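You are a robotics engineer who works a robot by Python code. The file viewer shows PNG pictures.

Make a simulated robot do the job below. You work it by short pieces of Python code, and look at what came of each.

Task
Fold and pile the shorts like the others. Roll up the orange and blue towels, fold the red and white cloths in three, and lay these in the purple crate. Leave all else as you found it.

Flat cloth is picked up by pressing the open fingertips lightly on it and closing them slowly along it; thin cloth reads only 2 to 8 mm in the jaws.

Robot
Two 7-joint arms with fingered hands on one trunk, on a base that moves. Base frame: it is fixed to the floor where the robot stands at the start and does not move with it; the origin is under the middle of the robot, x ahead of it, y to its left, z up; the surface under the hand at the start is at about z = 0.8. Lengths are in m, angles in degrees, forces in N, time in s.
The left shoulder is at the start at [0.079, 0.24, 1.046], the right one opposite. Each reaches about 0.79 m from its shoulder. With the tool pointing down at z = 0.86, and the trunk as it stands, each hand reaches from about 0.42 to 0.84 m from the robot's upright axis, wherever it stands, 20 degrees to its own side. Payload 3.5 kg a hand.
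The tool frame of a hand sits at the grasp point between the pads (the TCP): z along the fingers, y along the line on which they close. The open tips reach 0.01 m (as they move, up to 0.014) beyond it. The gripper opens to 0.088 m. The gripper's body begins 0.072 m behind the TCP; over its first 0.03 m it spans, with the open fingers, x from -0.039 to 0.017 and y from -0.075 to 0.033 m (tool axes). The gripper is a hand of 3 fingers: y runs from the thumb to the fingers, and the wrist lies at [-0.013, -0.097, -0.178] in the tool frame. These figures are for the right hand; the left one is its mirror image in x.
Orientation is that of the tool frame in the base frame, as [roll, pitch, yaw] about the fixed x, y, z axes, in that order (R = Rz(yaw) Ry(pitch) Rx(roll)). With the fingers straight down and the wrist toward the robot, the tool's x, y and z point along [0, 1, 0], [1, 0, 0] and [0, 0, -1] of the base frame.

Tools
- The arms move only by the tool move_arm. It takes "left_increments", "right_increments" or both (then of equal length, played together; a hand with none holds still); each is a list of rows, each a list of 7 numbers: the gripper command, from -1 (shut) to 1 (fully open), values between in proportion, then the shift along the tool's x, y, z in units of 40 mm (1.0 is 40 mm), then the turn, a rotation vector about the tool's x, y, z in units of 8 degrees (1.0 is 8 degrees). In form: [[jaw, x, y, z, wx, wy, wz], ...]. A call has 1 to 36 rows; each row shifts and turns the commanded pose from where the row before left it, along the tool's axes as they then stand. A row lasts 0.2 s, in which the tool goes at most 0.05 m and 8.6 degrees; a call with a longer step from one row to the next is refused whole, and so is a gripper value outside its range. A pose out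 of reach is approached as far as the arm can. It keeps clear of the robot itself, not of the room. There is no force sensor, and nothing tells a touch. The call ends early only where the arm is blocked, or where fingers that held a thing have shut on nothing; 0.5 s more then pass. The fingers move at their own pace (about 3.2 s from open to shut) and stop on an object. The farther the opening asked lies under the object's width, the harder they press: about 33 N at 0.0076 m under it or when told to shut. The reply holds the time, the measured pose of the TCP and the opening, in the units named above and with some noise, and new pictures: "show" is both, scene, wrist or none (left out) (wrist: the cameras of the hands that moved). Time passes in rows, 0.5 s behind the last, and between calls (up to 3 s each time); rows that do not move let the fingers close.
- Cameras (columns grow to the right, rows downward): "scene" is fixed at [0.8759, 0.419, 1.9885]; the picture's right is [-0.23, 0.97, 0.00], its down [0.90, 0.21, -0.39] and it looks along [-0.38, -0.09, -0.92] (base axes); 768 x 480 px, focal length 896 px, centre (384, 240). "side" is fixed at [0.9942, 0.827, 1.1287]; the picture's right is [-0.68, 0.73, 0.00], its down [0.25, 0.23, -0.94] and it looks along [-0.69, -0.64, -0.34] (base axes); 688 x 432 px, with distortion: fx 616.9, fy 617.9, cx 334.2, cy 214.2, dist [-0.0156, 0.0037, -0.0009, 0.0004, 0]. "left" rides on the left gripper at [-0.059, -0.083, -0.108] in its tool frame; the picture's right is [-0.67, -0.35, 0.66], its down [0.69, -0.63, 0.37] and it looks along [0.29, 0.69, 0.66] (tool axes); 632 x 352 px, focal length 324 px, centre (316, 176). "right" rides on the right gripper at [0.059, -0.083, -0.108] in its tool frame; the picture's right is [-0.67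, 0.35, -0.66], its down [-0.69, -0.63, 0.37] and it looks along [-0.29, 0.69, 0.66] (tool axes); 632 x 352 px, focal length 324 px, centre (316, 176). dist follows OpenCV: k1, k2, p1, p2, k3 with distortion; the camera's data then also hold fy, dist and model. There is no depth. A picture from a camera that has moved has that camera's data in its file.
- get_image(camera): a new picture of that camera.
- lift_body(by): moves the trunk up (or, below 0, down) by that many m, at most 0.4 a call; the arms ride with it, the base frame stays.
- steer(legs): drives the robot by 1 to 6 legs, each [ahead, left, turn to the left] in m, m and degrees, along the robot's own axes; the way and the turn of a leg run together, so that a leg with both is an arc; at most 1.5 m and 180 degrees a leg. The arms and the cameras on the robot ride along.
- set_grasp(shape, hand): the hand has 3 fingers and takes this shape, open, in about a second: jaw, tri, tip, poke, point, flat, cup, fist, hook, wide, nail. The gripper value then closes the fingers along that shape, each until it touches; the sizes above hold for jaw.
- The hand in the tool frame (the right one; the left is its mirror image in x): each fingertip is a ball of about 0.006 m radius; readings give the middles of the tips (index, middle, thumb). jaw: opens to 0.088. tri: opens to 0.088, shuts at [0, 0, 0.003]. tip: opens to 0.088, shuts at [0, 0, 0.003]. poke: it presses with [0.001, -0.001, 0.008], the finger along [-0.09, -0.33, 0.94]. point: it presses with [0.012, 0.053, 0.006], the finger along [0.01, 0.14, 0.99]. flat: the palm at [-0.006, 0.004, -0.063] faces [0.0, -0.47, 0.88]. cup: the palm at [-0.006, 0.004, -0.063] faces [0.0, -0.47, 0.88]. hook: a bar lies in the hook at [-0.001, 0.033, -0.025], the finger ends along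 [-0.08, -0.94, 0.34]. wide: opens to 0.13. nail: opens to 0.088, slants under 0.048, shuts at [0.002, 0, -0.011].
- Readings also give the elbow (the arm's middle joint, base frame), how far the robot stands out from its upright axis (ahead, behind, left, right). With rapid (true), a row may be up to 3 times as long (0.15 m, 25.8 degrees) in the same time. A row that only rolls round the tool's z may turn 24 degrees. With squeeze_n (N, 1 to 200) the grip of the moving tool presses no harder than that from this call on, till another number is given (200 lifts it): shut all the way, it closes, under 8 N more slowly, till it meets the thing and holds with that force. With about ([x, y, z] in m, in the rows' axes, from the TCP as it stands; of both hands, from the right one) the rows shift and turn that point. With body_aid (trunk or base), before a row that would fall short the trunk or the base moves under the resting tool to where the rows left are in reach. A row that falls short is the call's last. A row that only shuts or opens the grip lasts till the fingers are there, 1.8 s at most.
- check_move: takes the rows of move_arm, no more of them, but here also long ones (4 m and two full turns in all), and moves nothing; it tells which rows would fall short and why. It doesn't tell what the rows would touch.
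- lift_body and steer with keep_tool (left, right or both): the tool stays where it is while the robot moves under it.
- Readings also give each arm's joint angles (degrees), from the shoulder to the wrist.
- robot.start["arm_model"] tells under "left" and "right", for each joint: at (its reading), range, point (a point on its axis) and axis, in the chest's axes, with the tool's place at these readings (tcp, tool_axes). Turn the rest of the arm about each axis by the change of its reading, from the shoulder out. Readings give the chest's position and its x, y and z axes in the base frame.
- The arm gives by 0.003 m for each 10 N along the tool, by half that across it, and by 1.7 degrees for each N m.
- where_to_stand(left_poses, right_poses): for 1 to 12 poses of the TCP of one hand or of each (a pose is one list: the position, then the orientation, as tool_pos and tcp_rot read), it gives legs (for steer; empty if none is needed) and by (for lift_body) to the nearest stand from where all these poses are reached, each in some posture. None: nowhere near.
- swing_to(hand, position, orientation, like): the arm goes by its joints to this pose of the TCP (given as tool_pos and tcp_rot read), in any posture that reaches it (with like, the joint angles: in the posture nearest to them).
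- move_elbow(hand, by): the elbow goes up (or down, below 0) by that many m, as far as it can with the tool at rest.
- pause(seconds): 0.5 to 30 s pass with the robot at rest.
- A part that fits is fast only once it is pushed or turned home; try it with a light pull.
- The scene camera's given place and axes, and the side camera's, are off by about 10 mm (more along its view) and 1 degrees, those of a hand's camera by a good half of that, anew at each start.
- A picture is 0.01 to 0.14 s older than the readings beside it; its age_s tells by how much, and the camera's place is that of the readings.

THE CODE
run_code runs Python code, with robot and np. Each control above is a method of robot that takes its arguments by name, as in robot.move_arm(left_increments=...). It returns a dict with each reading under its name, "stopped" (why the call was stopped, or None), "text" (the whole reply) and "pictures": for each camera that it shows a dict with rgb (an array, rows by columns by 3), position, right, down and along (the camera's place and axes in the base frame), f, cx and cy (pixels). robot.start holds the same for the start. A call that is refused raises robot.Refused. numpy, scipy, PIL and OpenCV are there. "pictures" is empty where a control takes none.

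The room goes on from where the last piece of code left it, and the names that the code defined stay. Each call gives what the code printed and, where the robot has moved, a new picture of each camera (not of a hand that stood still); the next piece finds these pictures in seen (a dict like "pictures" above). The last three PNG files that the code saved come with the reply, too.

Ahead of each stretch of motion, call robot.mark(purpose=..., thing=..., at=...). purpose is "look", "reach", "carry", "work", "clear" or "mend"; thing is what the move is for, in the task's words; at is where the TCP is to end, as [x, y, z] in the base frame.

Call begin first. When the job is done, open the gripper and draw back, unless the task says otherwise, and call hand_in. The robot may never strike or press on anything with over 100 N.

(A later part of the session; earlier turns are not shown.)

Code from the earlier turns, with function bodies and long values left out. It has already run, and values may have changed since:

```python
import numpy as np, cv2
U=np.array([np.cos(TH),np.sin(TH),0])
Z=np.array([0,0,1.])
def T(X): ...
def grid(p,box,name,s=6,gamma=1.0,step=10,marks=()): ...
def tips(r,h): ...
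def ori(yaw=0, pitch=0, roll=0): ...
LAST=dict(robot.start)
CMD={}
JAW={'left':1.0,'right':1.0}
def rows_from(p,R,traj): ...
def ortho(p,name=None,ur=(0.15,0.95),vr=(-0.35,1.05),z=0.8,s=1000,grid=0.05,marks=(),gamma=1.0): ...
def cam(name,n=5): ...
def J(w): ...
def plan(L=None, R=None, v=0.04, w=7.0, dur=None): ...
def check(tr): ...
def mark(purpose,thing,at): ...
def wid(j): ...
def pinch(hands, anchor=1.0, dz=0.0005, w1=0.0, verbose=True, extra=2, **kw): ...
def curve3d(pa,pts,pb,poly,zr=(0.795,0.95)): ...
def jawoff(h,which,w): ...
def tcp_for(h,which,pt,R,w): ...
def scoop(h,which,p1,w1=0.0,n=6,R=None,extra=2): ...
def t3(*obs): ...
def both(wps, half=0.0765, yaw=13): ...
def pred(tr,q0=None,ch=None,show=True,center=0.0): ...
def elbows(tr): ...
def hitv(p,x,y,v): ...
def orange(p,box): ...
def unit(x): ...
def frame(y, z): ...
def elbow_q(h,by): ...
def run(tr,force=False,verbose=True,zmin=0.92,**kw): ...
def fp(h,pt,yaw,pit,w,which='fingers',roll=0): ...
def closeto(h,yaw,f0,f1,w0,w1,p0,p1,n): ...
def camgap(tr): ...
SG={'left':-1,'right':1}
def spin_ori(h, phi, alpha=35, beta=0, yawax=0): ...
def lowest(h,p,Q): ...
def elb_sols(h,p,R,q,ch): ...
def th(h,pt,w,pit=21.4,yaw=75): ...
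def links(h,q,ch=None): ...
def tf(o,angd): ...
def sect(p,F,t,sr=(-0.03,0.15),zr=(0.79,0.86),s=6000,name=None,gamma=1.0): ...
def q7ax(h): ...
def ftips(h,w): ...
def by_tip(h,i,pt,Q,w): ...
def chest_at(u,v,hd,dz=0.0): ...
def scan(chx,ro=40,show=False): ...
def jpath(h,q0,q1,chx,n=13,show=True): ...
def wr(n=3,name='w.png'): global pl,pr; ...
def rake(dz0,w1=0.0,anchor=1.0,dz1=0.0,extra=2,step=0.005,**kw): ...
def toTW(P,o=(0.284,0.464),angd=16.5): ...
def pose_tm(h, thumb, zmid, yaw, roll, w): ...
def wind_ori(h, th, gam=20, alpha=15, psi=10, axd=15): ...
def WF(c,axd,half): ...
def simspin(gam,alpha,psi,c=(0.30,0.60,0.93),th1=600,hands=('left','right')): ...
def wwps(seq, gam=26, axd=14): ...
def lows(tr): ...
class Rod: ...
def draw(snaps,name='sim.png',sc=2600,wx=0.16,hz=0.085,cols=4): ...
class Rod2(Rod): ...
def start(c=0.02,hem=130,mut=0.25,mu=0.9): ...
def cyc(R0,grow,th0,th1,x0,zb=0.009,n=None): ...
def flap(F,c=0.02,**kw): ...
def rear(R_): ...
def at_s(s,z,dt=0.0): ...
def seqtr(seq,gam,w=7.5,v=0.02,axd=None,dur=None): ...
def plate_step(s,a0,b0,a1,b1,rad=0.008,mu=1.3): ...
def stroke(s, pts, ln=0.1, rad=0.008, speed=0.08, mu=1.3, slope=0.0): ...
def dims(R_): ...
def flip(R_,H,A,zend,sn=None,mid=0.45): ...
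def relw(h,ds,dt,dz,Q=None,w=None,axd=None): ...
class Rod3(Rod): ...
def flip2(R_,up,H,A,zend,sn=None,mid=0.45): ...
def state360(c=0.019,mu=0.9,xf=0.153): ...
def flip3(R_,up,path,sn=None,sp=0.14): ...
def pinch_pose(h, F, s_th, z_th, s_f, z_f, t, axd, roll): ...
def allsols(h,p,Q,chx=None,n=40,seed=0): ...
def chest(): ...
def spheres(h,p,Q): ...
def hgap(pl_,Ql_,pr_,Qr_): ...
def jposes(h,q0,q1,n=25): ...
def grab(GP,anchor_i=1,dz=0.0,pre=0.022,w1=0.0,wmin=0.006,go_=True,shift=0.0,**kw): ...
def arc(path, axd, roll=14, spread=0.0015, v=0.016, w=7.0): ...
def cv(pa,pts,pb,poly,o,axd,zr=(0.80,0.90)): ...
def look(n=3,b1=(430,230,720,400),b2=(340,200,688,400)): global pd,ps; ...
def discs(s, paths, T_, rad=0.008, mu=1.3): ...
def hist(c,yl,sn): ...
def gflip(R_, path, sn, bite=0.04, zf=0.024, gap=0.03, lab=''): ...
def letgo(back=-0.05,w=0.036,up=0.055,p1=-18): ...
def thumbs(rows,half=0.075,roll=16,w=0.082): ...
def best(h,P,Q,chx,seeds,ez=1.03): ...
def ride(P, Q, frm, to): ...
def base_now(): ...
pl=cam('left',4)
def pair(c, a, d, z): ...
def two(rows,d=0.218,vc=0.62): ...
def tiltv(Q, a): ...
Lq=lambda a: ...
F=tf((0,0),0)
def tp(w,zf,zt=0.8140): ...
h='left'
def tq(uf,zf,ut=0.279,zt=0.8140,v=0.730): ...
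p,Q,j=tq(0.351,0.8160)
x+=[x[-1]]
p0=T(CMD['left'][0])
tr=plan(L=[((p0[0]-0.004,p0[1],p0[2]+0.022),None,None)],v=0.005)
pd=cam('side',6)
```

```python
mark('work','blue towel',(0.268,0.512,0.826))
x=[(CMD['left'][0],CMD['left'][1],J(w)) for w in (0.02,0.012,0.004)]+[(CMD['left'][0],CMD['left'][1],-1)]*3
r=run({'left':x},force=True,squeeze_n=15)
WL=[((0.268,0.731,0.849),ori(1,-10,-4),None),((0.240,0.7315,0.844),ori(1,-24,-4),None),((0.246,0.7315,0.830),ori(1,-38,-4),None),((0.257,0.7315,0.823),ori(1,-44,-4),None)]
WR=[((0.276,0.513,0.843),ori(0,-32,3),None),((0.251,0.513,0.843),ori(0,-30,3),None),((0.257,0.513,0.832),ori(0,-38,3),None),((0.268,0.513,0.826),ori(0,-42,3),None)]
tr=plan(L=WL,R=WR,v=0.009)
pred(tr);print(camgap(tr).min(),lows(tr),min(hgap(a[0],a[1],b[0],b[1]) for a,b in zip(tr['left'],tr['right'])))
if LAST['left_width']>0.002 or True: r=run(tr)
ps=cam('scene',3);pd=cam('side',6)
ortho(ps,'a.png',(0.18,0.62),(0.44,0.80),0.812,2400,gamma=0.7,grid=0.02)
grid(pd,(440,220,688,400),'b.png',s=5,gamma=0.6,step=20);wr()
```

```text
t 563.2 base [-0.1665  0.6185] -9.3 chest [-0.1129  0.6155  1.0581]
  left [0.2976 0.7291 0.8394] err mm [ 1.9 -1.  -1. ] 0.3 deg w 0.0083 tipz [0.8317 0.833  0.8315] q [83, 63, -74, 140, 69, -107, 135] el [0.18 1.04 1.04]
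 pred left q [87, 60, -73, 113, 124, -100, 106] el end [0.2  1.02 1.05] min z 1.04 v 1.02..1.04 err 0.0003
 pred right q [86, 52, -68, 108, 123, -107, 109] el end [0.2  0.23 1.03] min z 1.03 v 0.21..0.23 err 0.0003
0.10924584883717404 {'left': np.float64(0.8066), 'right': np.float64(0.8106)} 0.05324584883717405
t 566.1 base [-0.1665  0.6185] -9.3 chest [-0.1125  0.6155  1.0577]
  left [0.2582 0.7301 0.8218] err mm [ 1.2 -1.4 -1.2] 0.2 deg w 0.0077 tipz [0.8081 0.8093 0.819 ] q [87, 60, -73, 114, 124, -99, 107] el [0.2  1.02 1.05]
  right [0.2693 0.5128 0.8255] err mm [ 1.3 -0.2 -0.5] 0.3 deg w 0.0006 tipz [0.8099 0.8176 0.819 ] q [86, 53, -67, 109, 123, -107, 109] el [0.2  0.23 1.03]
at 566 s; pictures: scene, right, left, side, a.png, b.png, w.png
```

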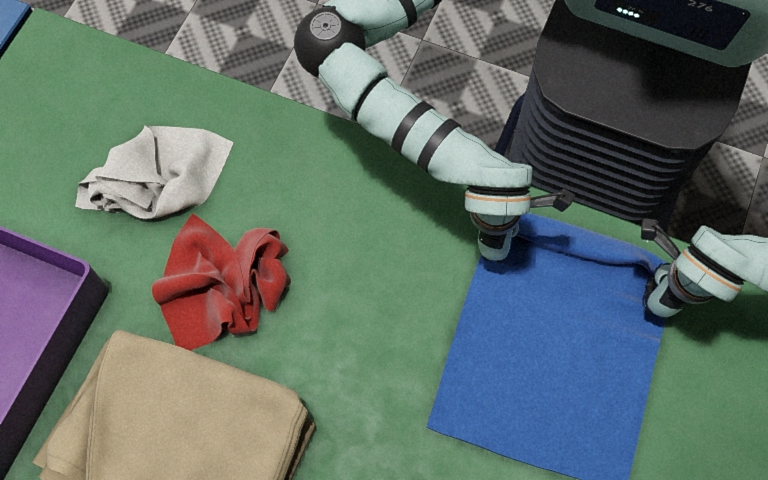

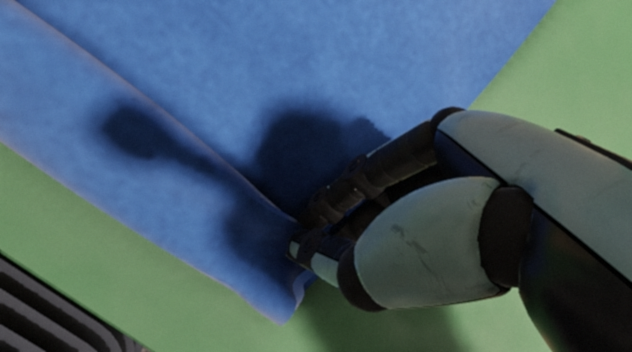

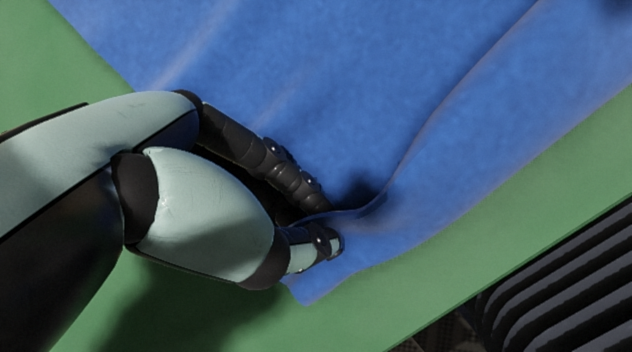

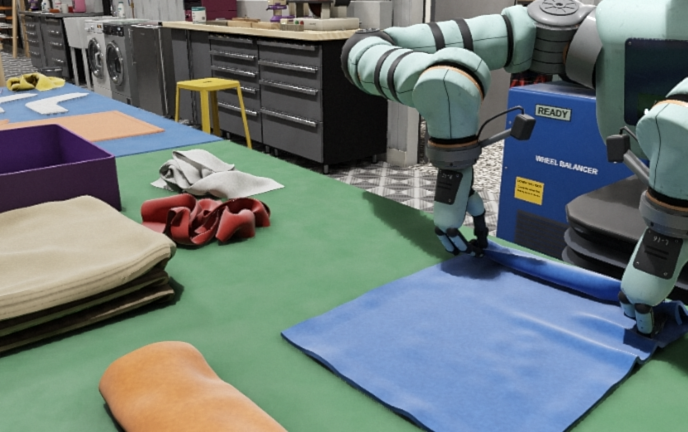

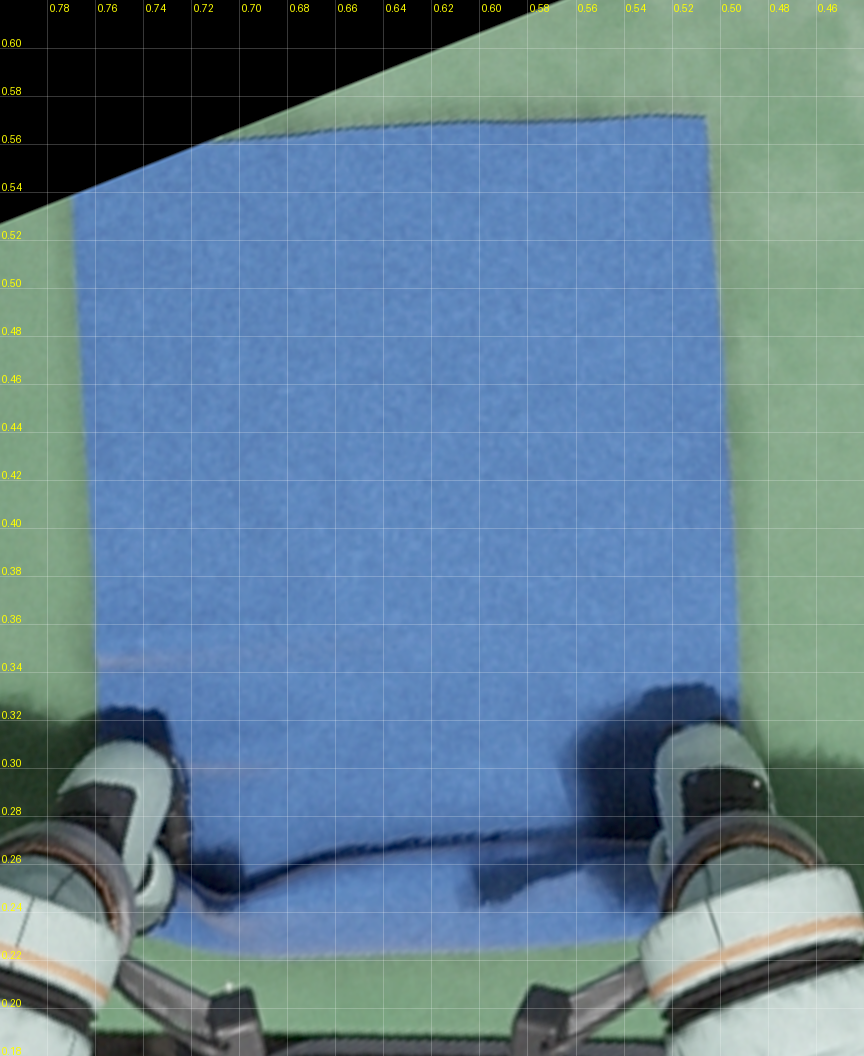

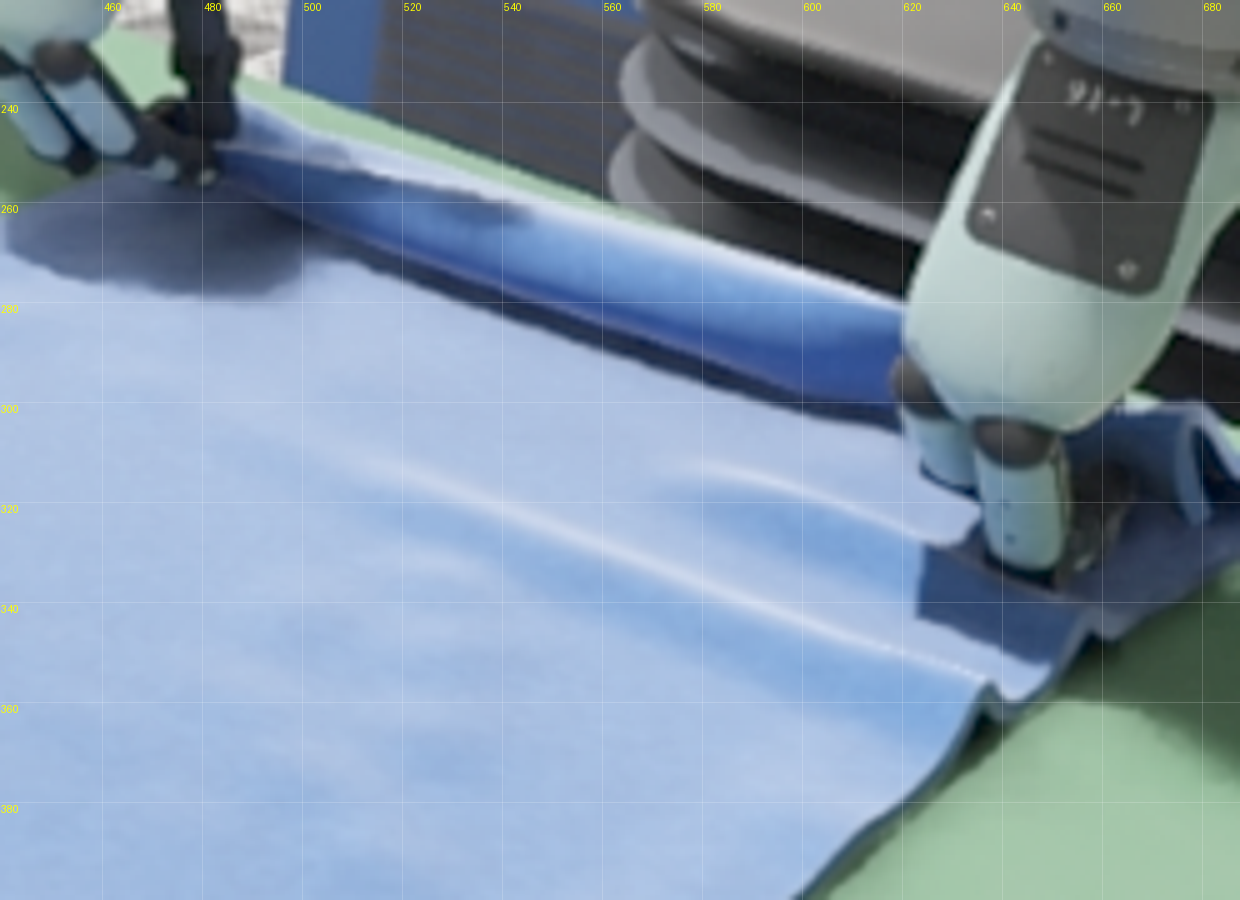

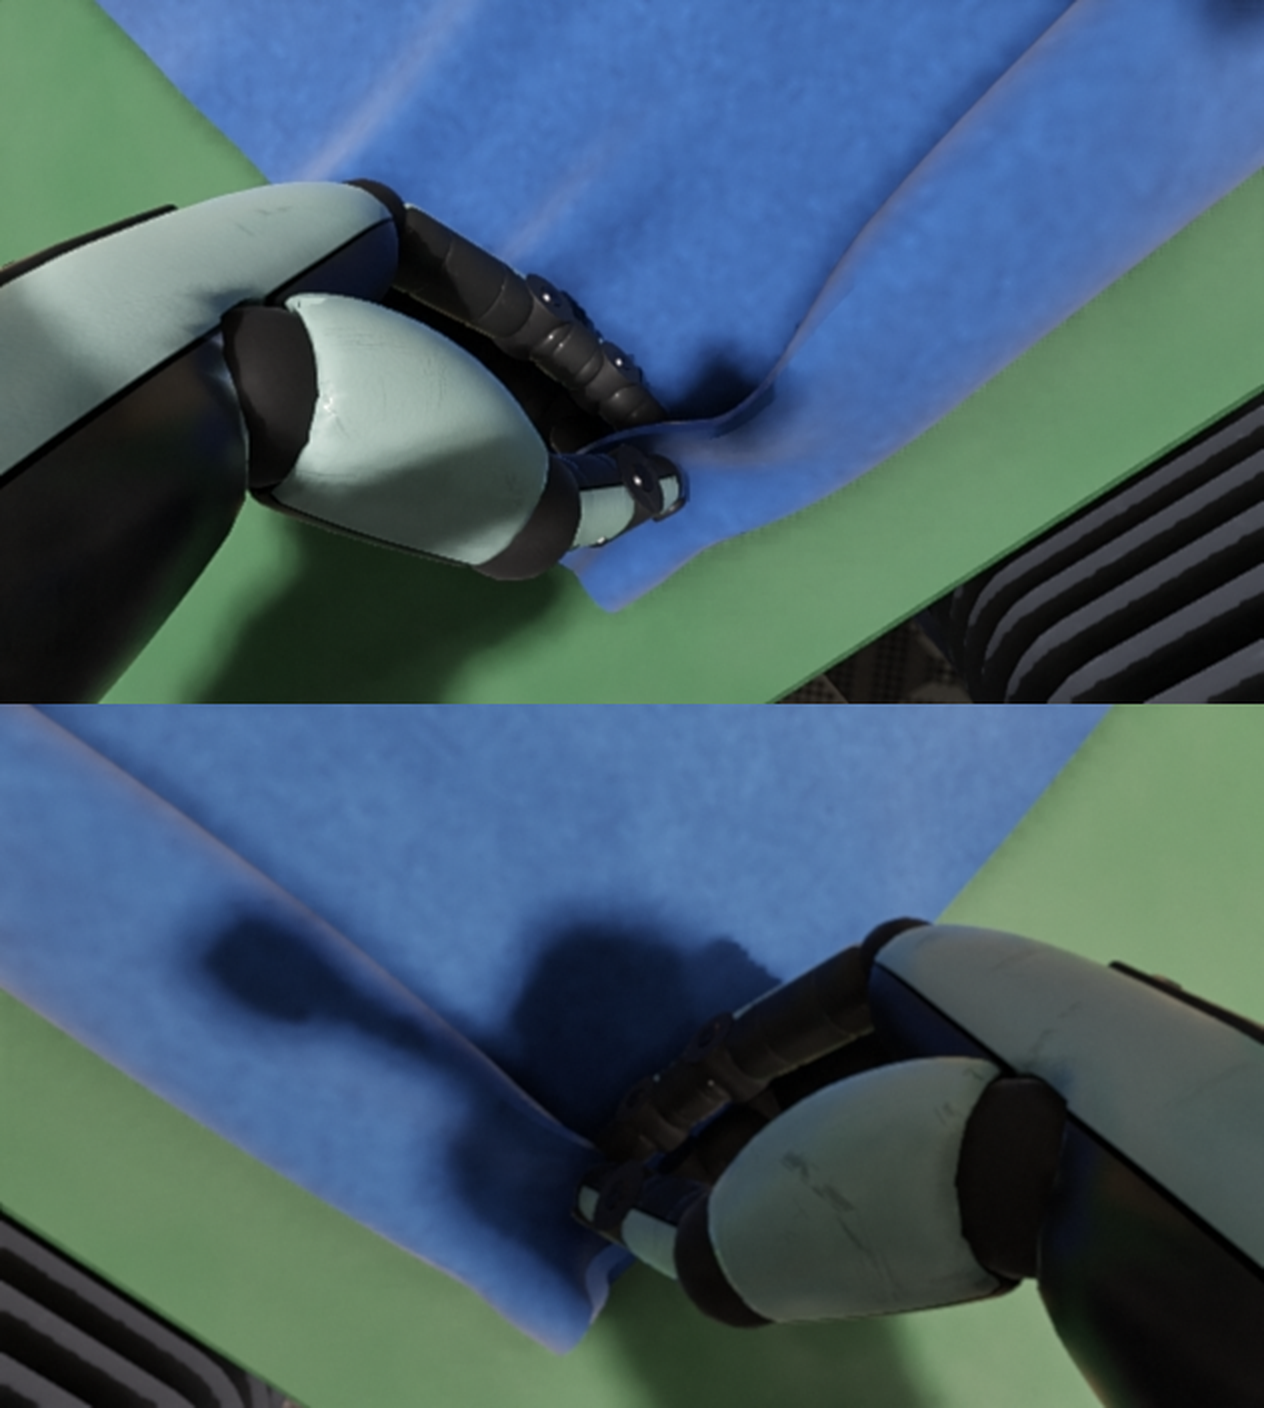

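```python
AX=2.0
tr=plan(L=[((0.271,0.7315,0.8235),ori(1,-45,-4),None)],R=[((0.272,0.513,0.826),ori(0,-42,3),None)],v=0.006)
def unhook(tr,pits,w0,roll,fwd=0.006,dn=0.003,n=4,wend=0.034,yaw=None):
    for h in tr:
        x=list(tr[h]);p,Q,j=x[-1];t0=p+Q@ftips(h,w0[h])[2];ya=AX if yaw is None else yaw
        for k in range(1,n+1):
            w=w0[h]+0.0055*k;f=k/n;Qk=ori(ya,pits[h][0]+(pits[h][1]-pits[h][0])*f,SG[h]*roll)
            x.append((t0+U*fwd*f-Z*dn*f-Qk@ftips(h,w)[2],Qk,J(0.075) if k<n else J(wend)))
        tr[h]=x
    return tr
tr=unhook(tr,{'left':(-45,-17),'right':(-42,-14)},{'left':0.007,'right':0.002},4,fwd=0.005,dn=0.001)
sv=dict(CMD),dict(JAW)
for h in tr: CMD[h]=tr[h][-1][:2];JAW[h]=tr[h][-1][2]
t2=plan(**{k:[relw(h,0.0,0,0.022,ori(AX,-10,SG[h]*6),0.034),relw(h,-0.04,-0.008,0.038,ori(AX,4,SG[h]*12),0.03)] for h,k in (('left','L'),('right','R'))},v=0.015,dur=[3,3])
CMD.update(sv[0]);JAW.update(sv[1])
tr={h:list(tr[h])+[tr[h][-1]]+list(t2[h]) for h in tr}
pred(tr);print(len(tr['left']),camgap(tr).min(),lows(tr),[np.abs(np.array(rows_from(*CMD[h],tr[h]))[:,1:]).max(0).round(2) for h in tr])
mark('work','blue towel',T(tr['right'][-1][0]))
r=run(tr)
ps=cam('scene',3);pd=cam('side',6)
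ortho(ps,'a.png',(0.18,0.42),(0.44,0.80),0.815,3400,gamma=0.7,grid=0.02)
grid(pd,(440,220,688,400),'b.png',s=5,gamma=0.6,step=20);wr()
```

```text
pred left q [81, 67, -70, 144, 72, -107, 144] el end [0.17 1.06 1.05] min z 1.05 v 1.01..1.06 err 0.0517
 pred right q [77, 61, -63, 144, 74, -109, 136] el end [0.17 0.18 1.01] min z 1.01 v 0.18..0.23 err 0.0250
16 0.10921988589748101 {'left': np.float64(0.8066), 'right': np.float64(0.8106)} [array([0.09, 0.37, 0.21, 0.88, 0.26, 0.09]), array([0.09, 0.37, 0.21, 0.87, 0.26, 0.25])]
NOT RUN: left hand would fall short: row 15, 16 (row 15: joint 4 at its end (1 is at the shoulder); short by 0.007 m and 2.0 degrees; the last pose is in reach with the trunk moved by 0.05 m; with body_aid the robot looks for a place from which the rows are in reach)
right hand would fall short: row 16 (row 16: joint 4 at its end (1 is at the shoulder); short by 0.006 m and 2.0 degrees; the last pose is in reach with the trunk moved by 0.05 m; with body_aid the robot looks for a place from which the rows are in reach)
at 566 s; pictures: scene, side, a.png, b.png, w.png
```

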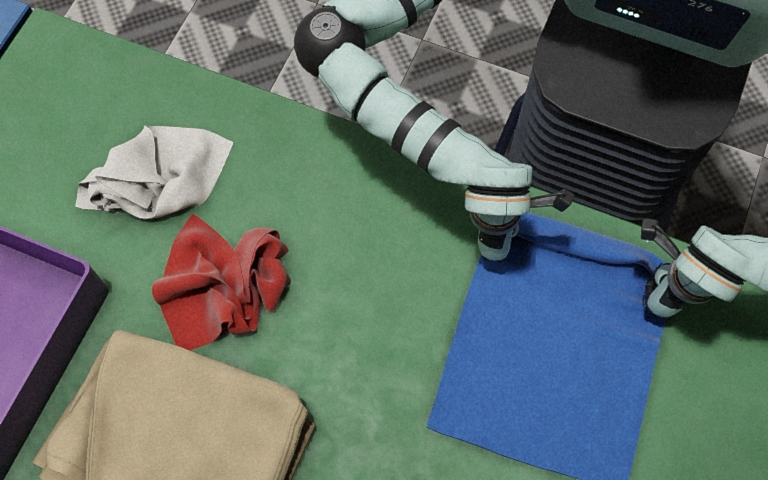

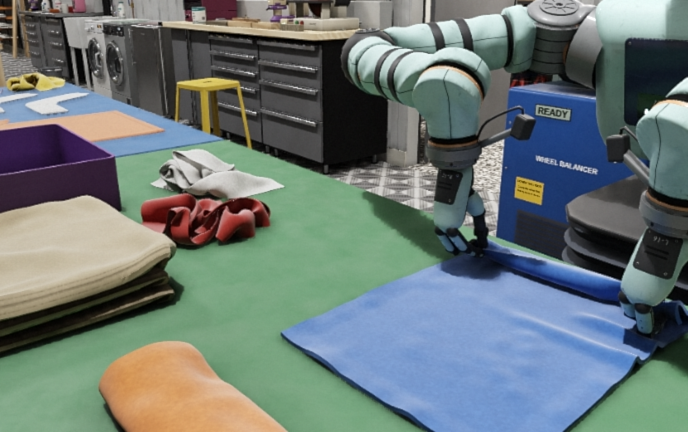

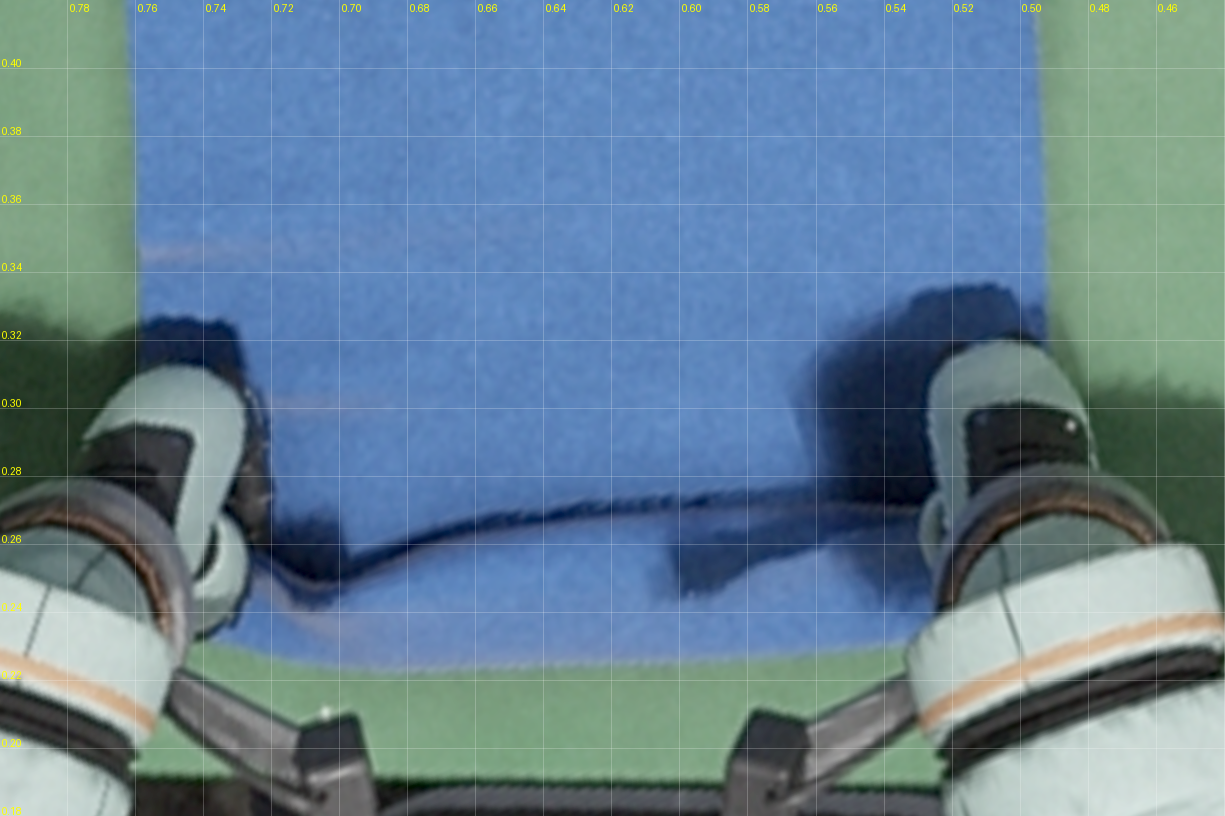

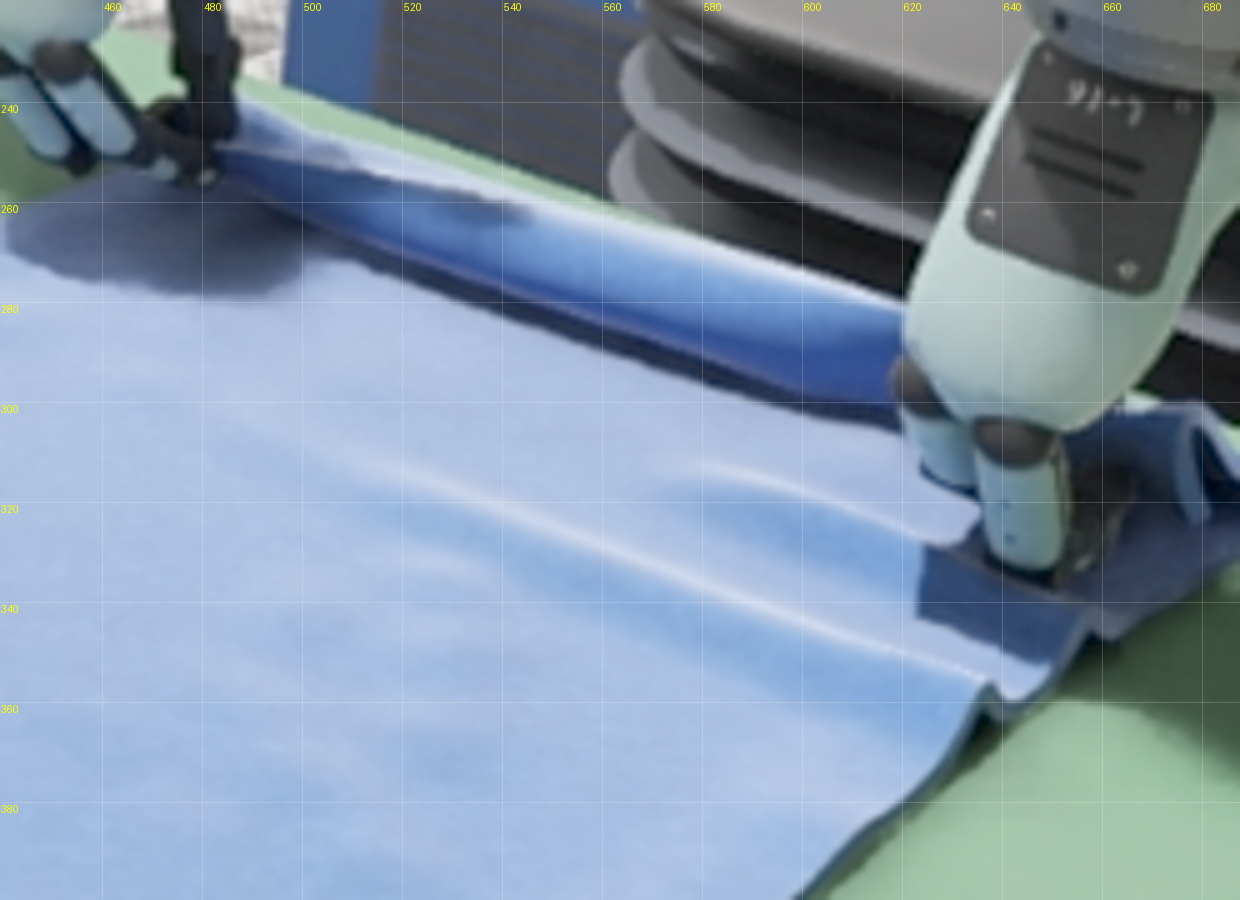

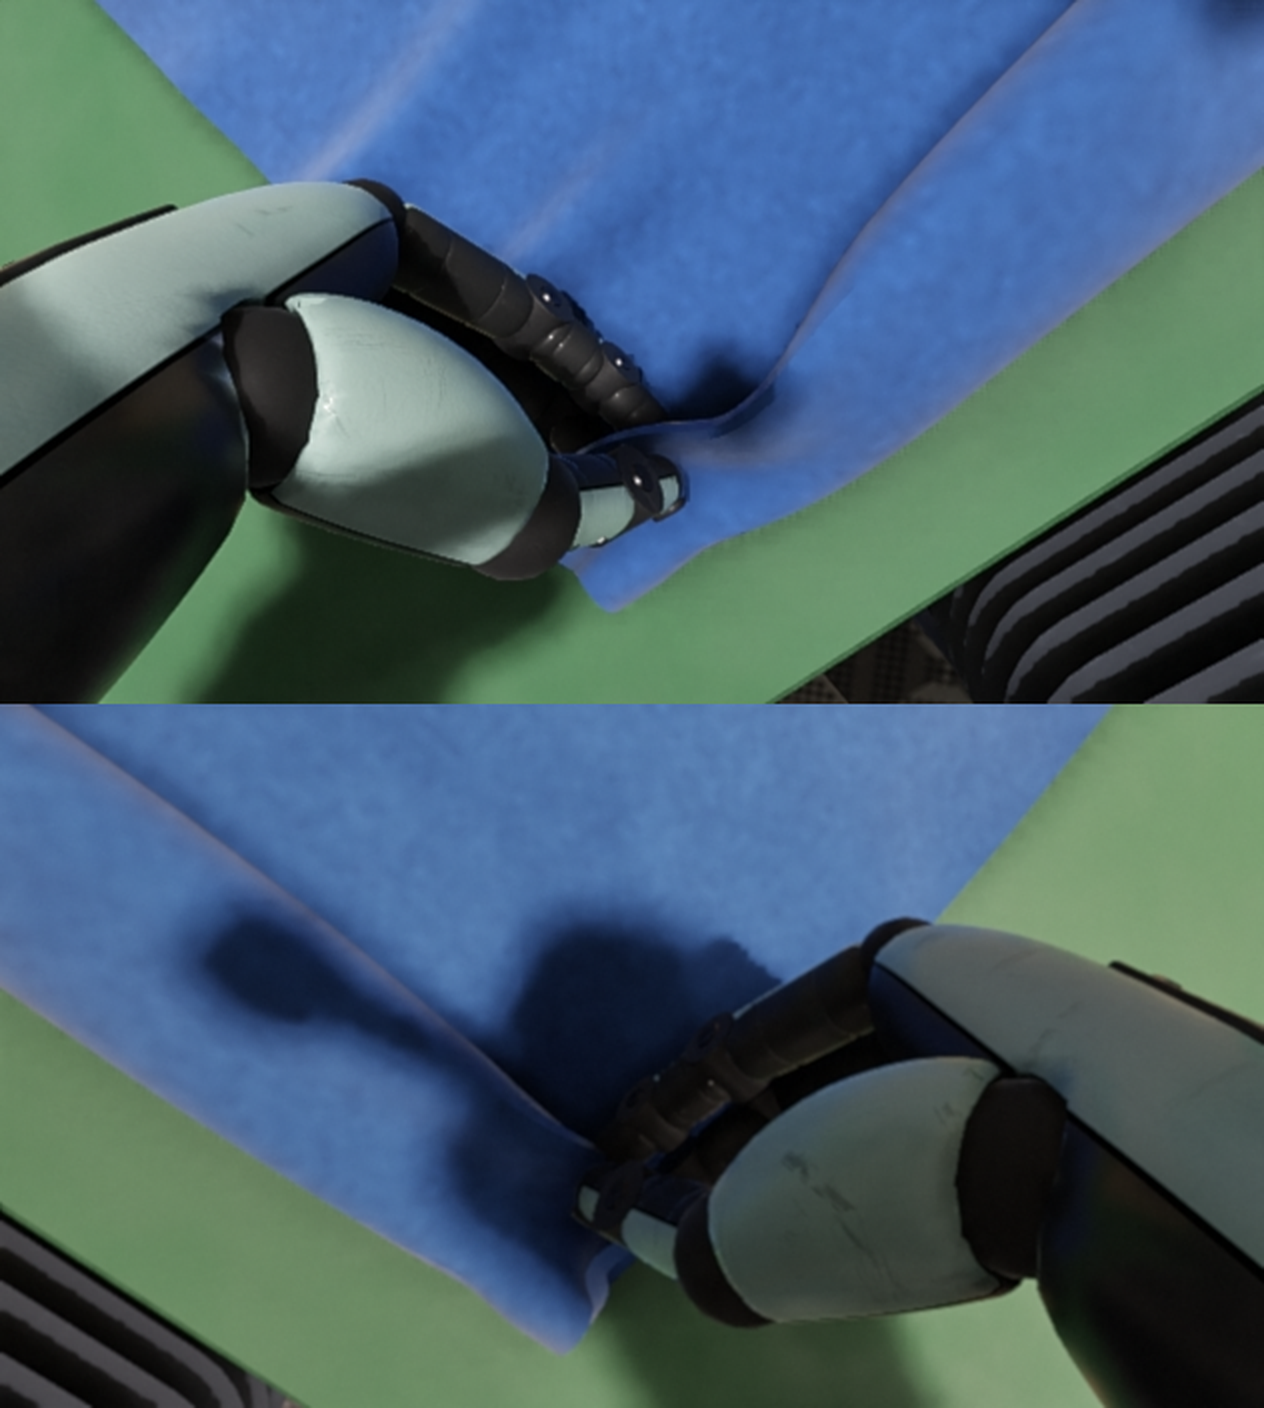

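```python
tr=plan(L=[((0.273,0.7315,0.8235),ori(1,-45,-4),None)],R=[((0.272,0.513,0.826),ori(0,-42,3),None)],v=0.006)
tr=unhook(tr,{'left':(-45,-19),'right':(-42,-16)},{'left':0.007,'right':0.002},4,fwd=0.008,dn=0.001)
sv=dict(CMD),dict(JAW)
for h in tr: CMD[h]=tr[h][-1][:2];JAW[h]=tr[h][-1][2]
t2=plan(**{k:[relw(h,0.004,0,0.018,ori(AX,-14,SG[h]*6),0.034),relw(h,0.004,-0.006,0.038,ori(AX,-4,SG[h]*10),0.03)] for h,k in (('left','L'),('right','R'))},v=0.012,dur=[3,3])
CMD.update(sv[0]);JAW.update(sv[1])
tr={h:list(tr[h])+[tr[h][-1]]+list(t2[h]) for h in tr}
pred(tr);print(len(tr['left']),camgap(tr).min(),lows(tr))
mark('work','blue towel',T(tr['right'][-1][0]))
r=run(tr)
ps=cam('scene',3);pd=cam('side',6)
ortho(ps,'a.png',(0.18,0.42),(0.44,0.80),0.815,3400,gamma=0.7,grid=0.02)
grid(pd,(440,220,688,400),'b.png',s=5,gamma=0.6,step=20);wr()
```

```text
pred left q [85, 67, -68, 136, 82, -95, 127] el end [0.17 1.05 1.06] min z 1.05 v 1.01..1.05 err 0.0002
 pred right q [80, 59, -61, 133, 83, -101, 122] el end [0.18 0.19 1.02] min z 1.02 v 0.19..0.23 err 0.0001
16 0.10920478777347607 {'left': np.float64(0.8066), 'right': np.float64(0.8106)}
t 569.7 base [-0.1665  0.6185] -9.3 chest [-0.1131  0.6156  1.0582]
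  left [0.2983 0.7249 0.8602] err mm [ 1.2 -1.4 -0.8] 0.2 deg w 0.0282 tipz [0.8498 0.8477 0.8538] q [85, 67, -69, 136, 82, -96, 128] el [0.18 1.05 1.06]
  right [0.2966 0.5193 0.8633] err mm [ 1.5 -0.4  0.1] 0.3 deg w 0.0301 tipz [0.8535 0.8517 0.8568] q [79, 60, -60, 133, 84, -100, 121] el [0.17 0.19 1.02]
at 570 s; pictures: scene, right, left, side, a.png, b.png, w.png
```

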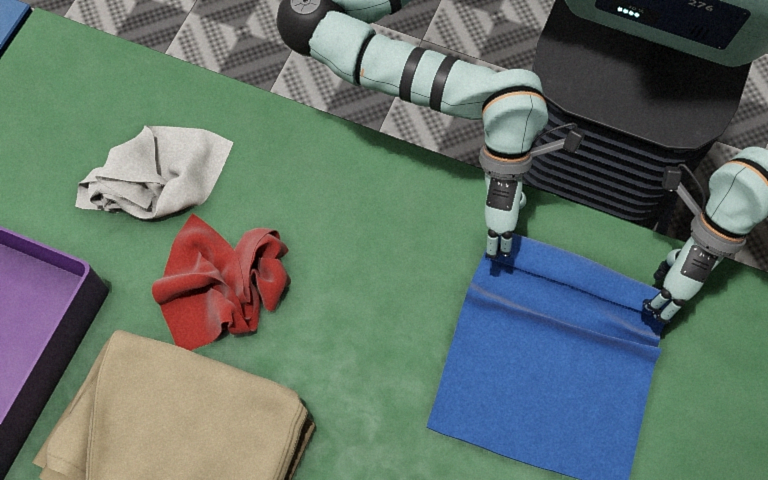

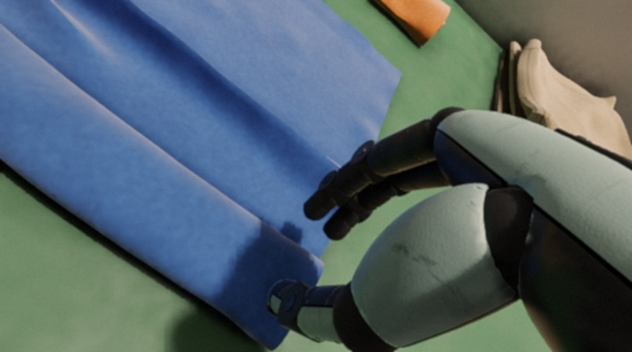

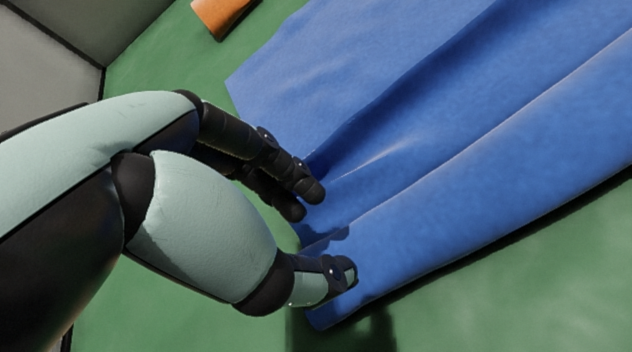

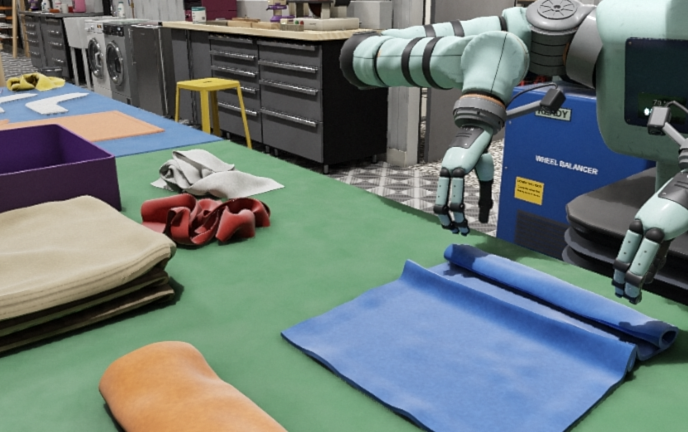

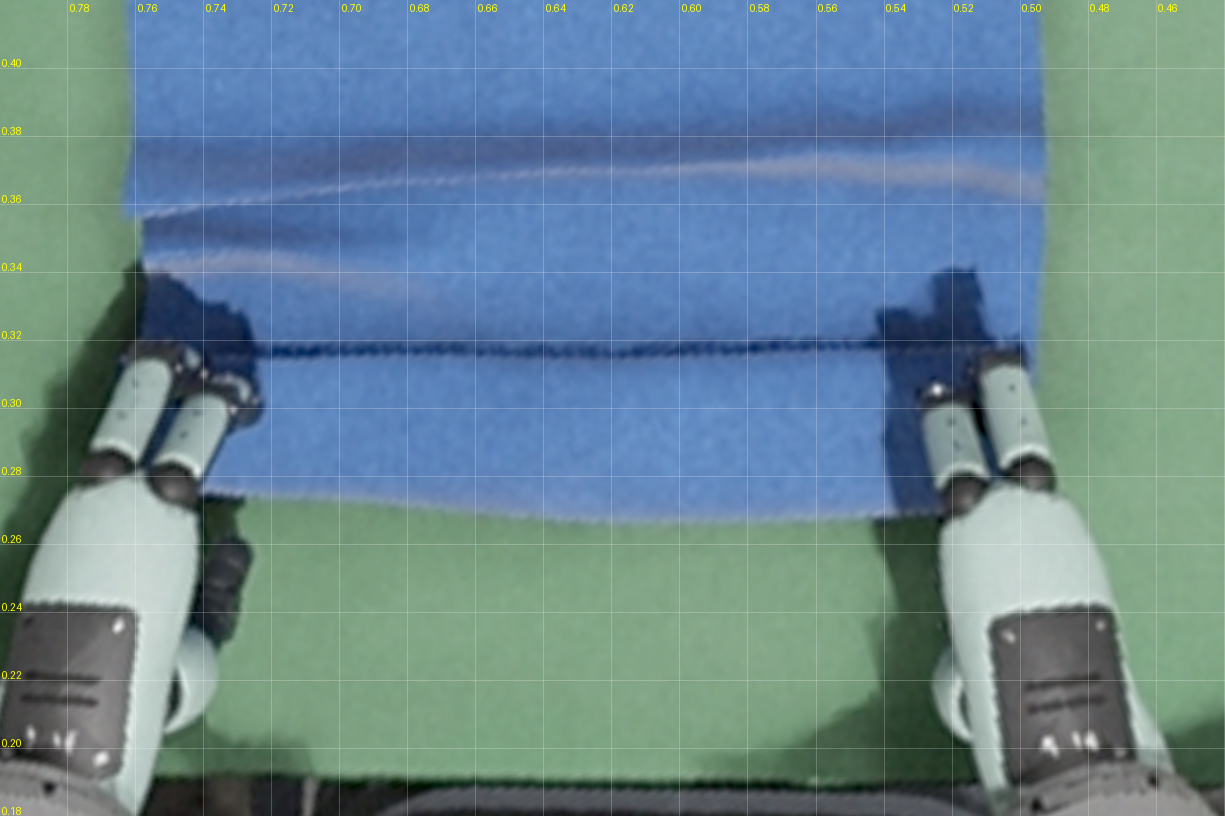

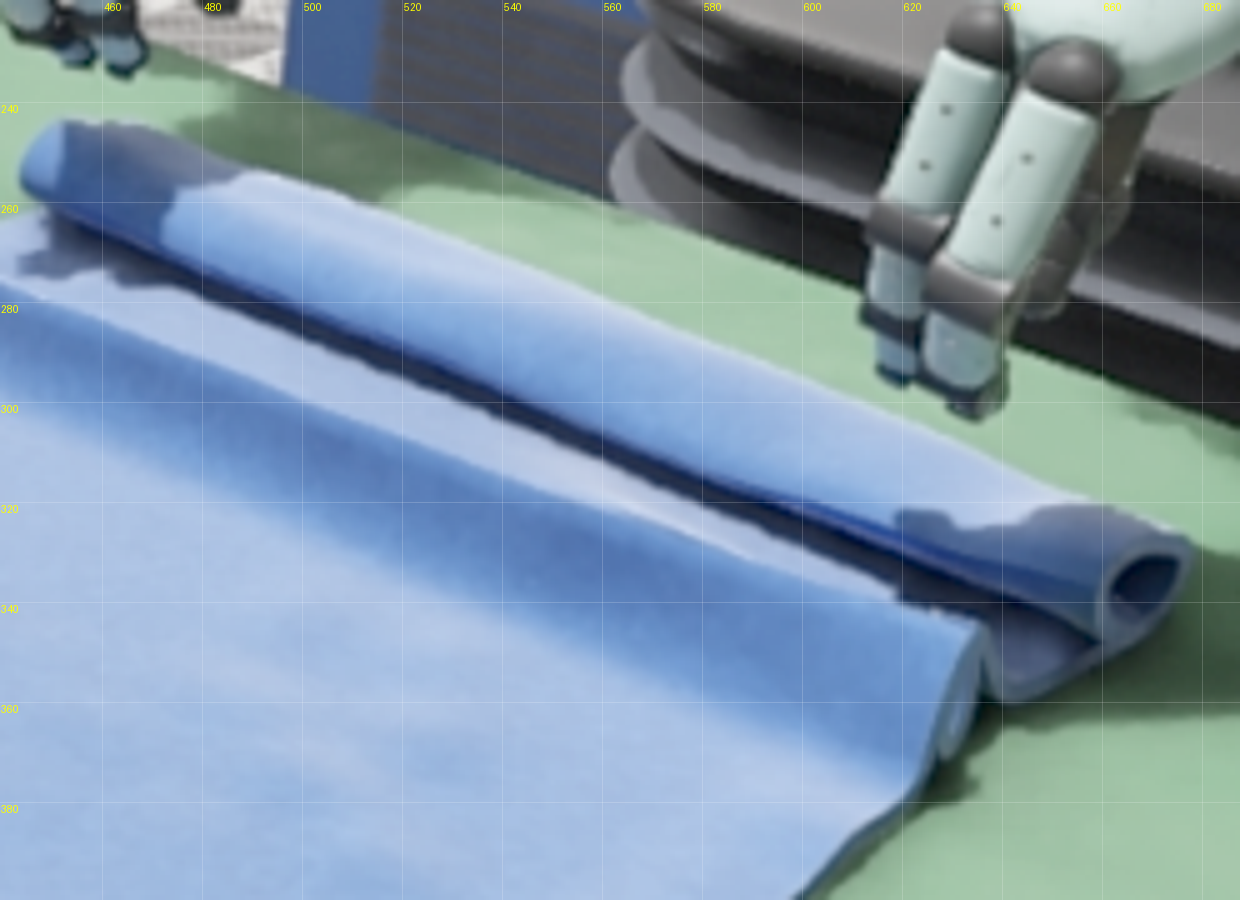

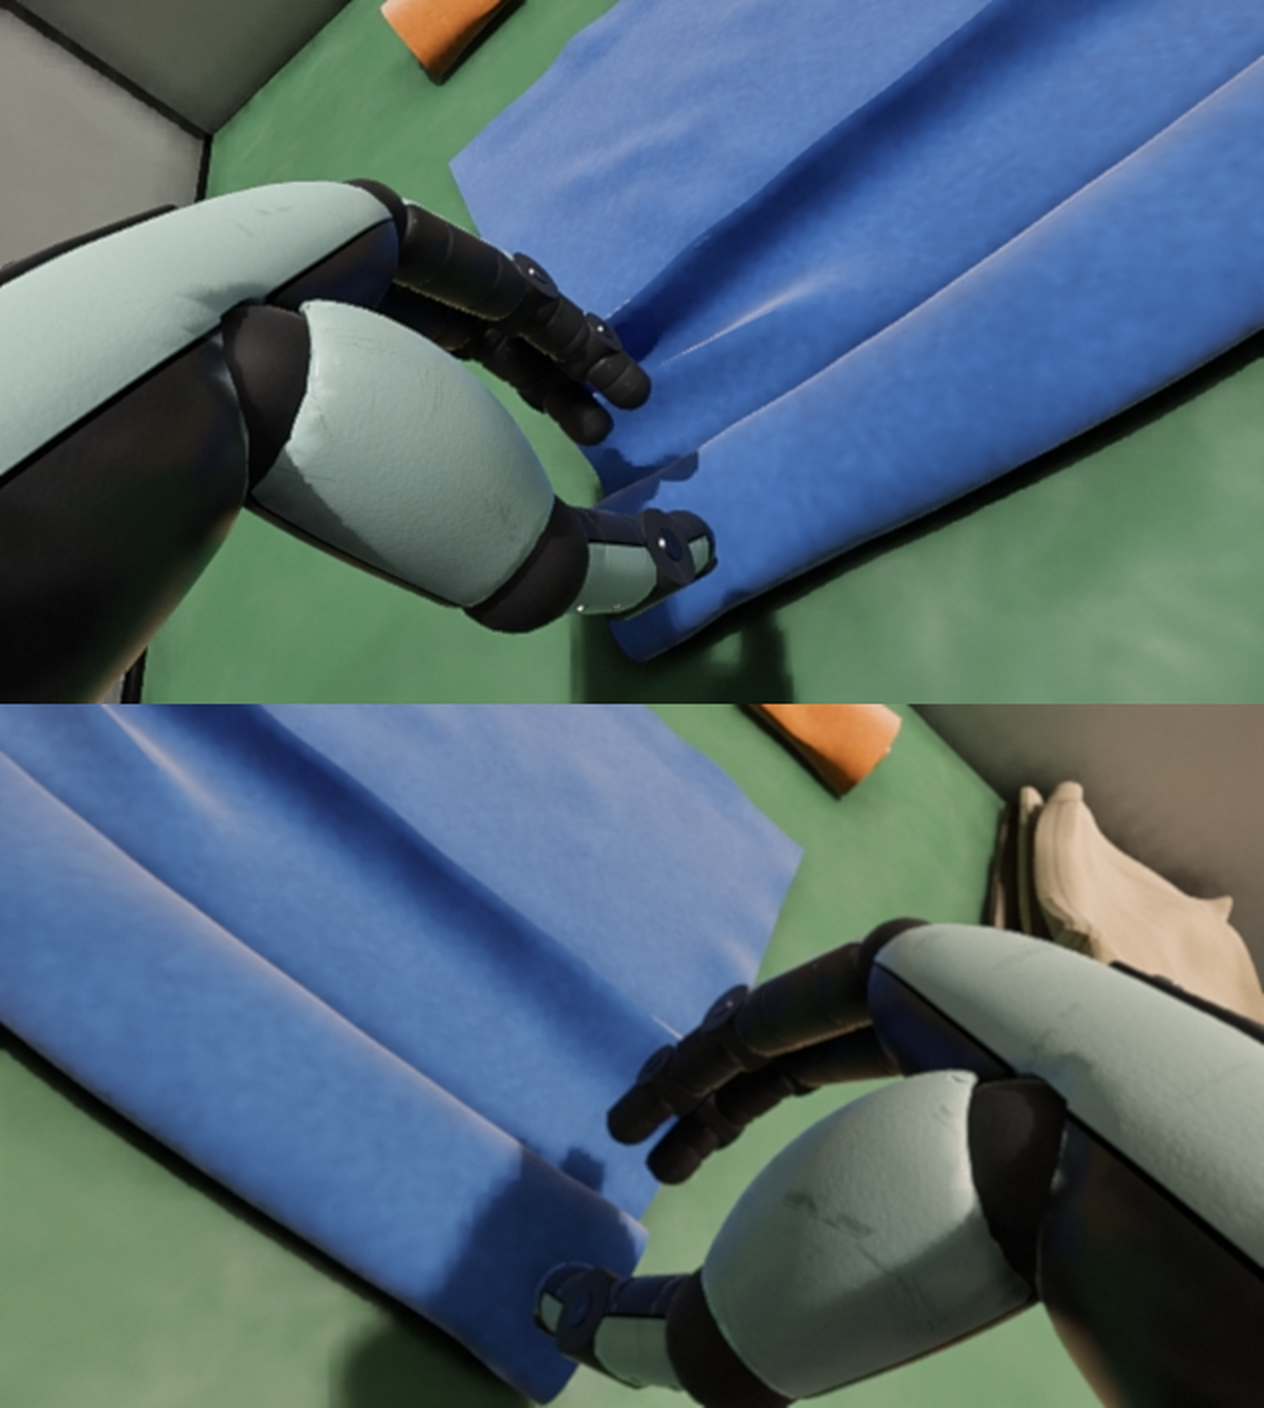

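```python
AX=0.0
Fl=tf((0.274,0.63),AX);Fr=tf((0.268,0.63),AX)
GP={'left':pinch_pose('left',Fl,-0.011,0.8125,0.029,0.8195,0.09,AX,12),'right':pinch_pose('right',Fr,-0.011,0.8125,0.031,0.8195,-0.09,AX,12)}
tr=grab(GP,dz=-0.001,wmin=0.012,pre=0.024,go_=False)
print(check(tr)[:600]);print({h:(T(g[0]),g[2]) for h,g in GP.items()})
```

```text
pred left q [72, 64, -75, 143, 46, -100, 136] el end [0.16 1.05 1.  ] min z 1.00 v 1.05..1.06 err 0.0200
 pred right q [71, 53, -71, 139, 50, -108, 135] el end [0.17 0.2  0.96] min z 0.96 v 0.19..0.20 err 0.0003
{'left': np.float64(0.8088), 'right': np.float64(0.8088)} 0.107
every row is in reach
{'left': (array([0.2822, 0.7204, 0.8193]), np.float64(0.028607881008493905)), 'right': (array([0.2773, 0.5396, 0.8193]), np.float64(0.030579337712087536))}
at 570 s; pictures: scene, side
```

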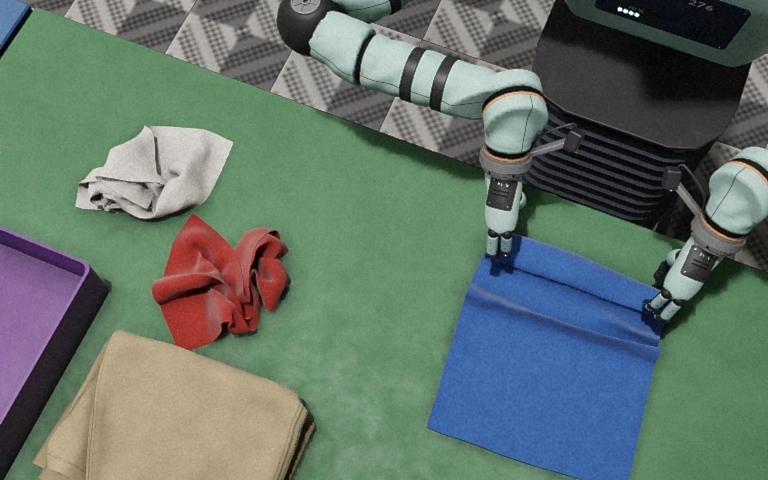

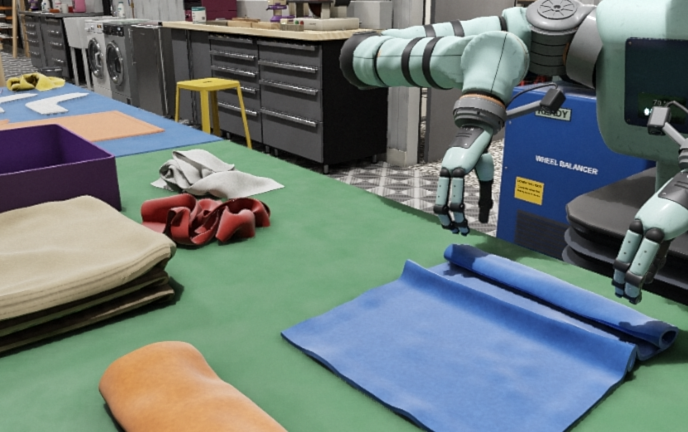

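```python
mark('work','blue towel',T(tr['right'][-1][0]))
r=run(tr,squeeze_n=12)
def see(ur=(0.18,0.42),z=0.815,box=(420,210,688,400),s=3400):
    global ps,pd
    ps=cam('scene',3);pd=cam('side',5)
    ortho(ps,'a.png',ur,(0.44,0.80),z,s,gamma=0.7,grid=0.02)
    grid(pd,box,'b.png',s=1250/(box[2]-box[0]),gamma=0.6,step=20);wr()
see()
```

```text
t 574.5 base [-0.1665  0.6185] -9.3 chest [-0.1139  0.6152  1.0577]
  left [0.291  0.7183 0.8194] err mm [ 0.7 -2.1 -0.9] 0.1 deg w 0.0106 tipz [0.8139 0.8117 0.8121] q [26, 21, -24, 141, 39, -115, 82] el [0.02 0.94 0.77]
  right [0.2875 0.5387 0.8207] err mm [ 1.2 -0.9  0.3] 0.3 deg w 0.0093 tipz [0.8152 0.8116 0.8129] q [70, 53, -69, 140, 51, -108, 134] el [0.17 0.2  0.96]
at 575 s; pictures: scene, right, left, side, a.png, b.png, w.png
```

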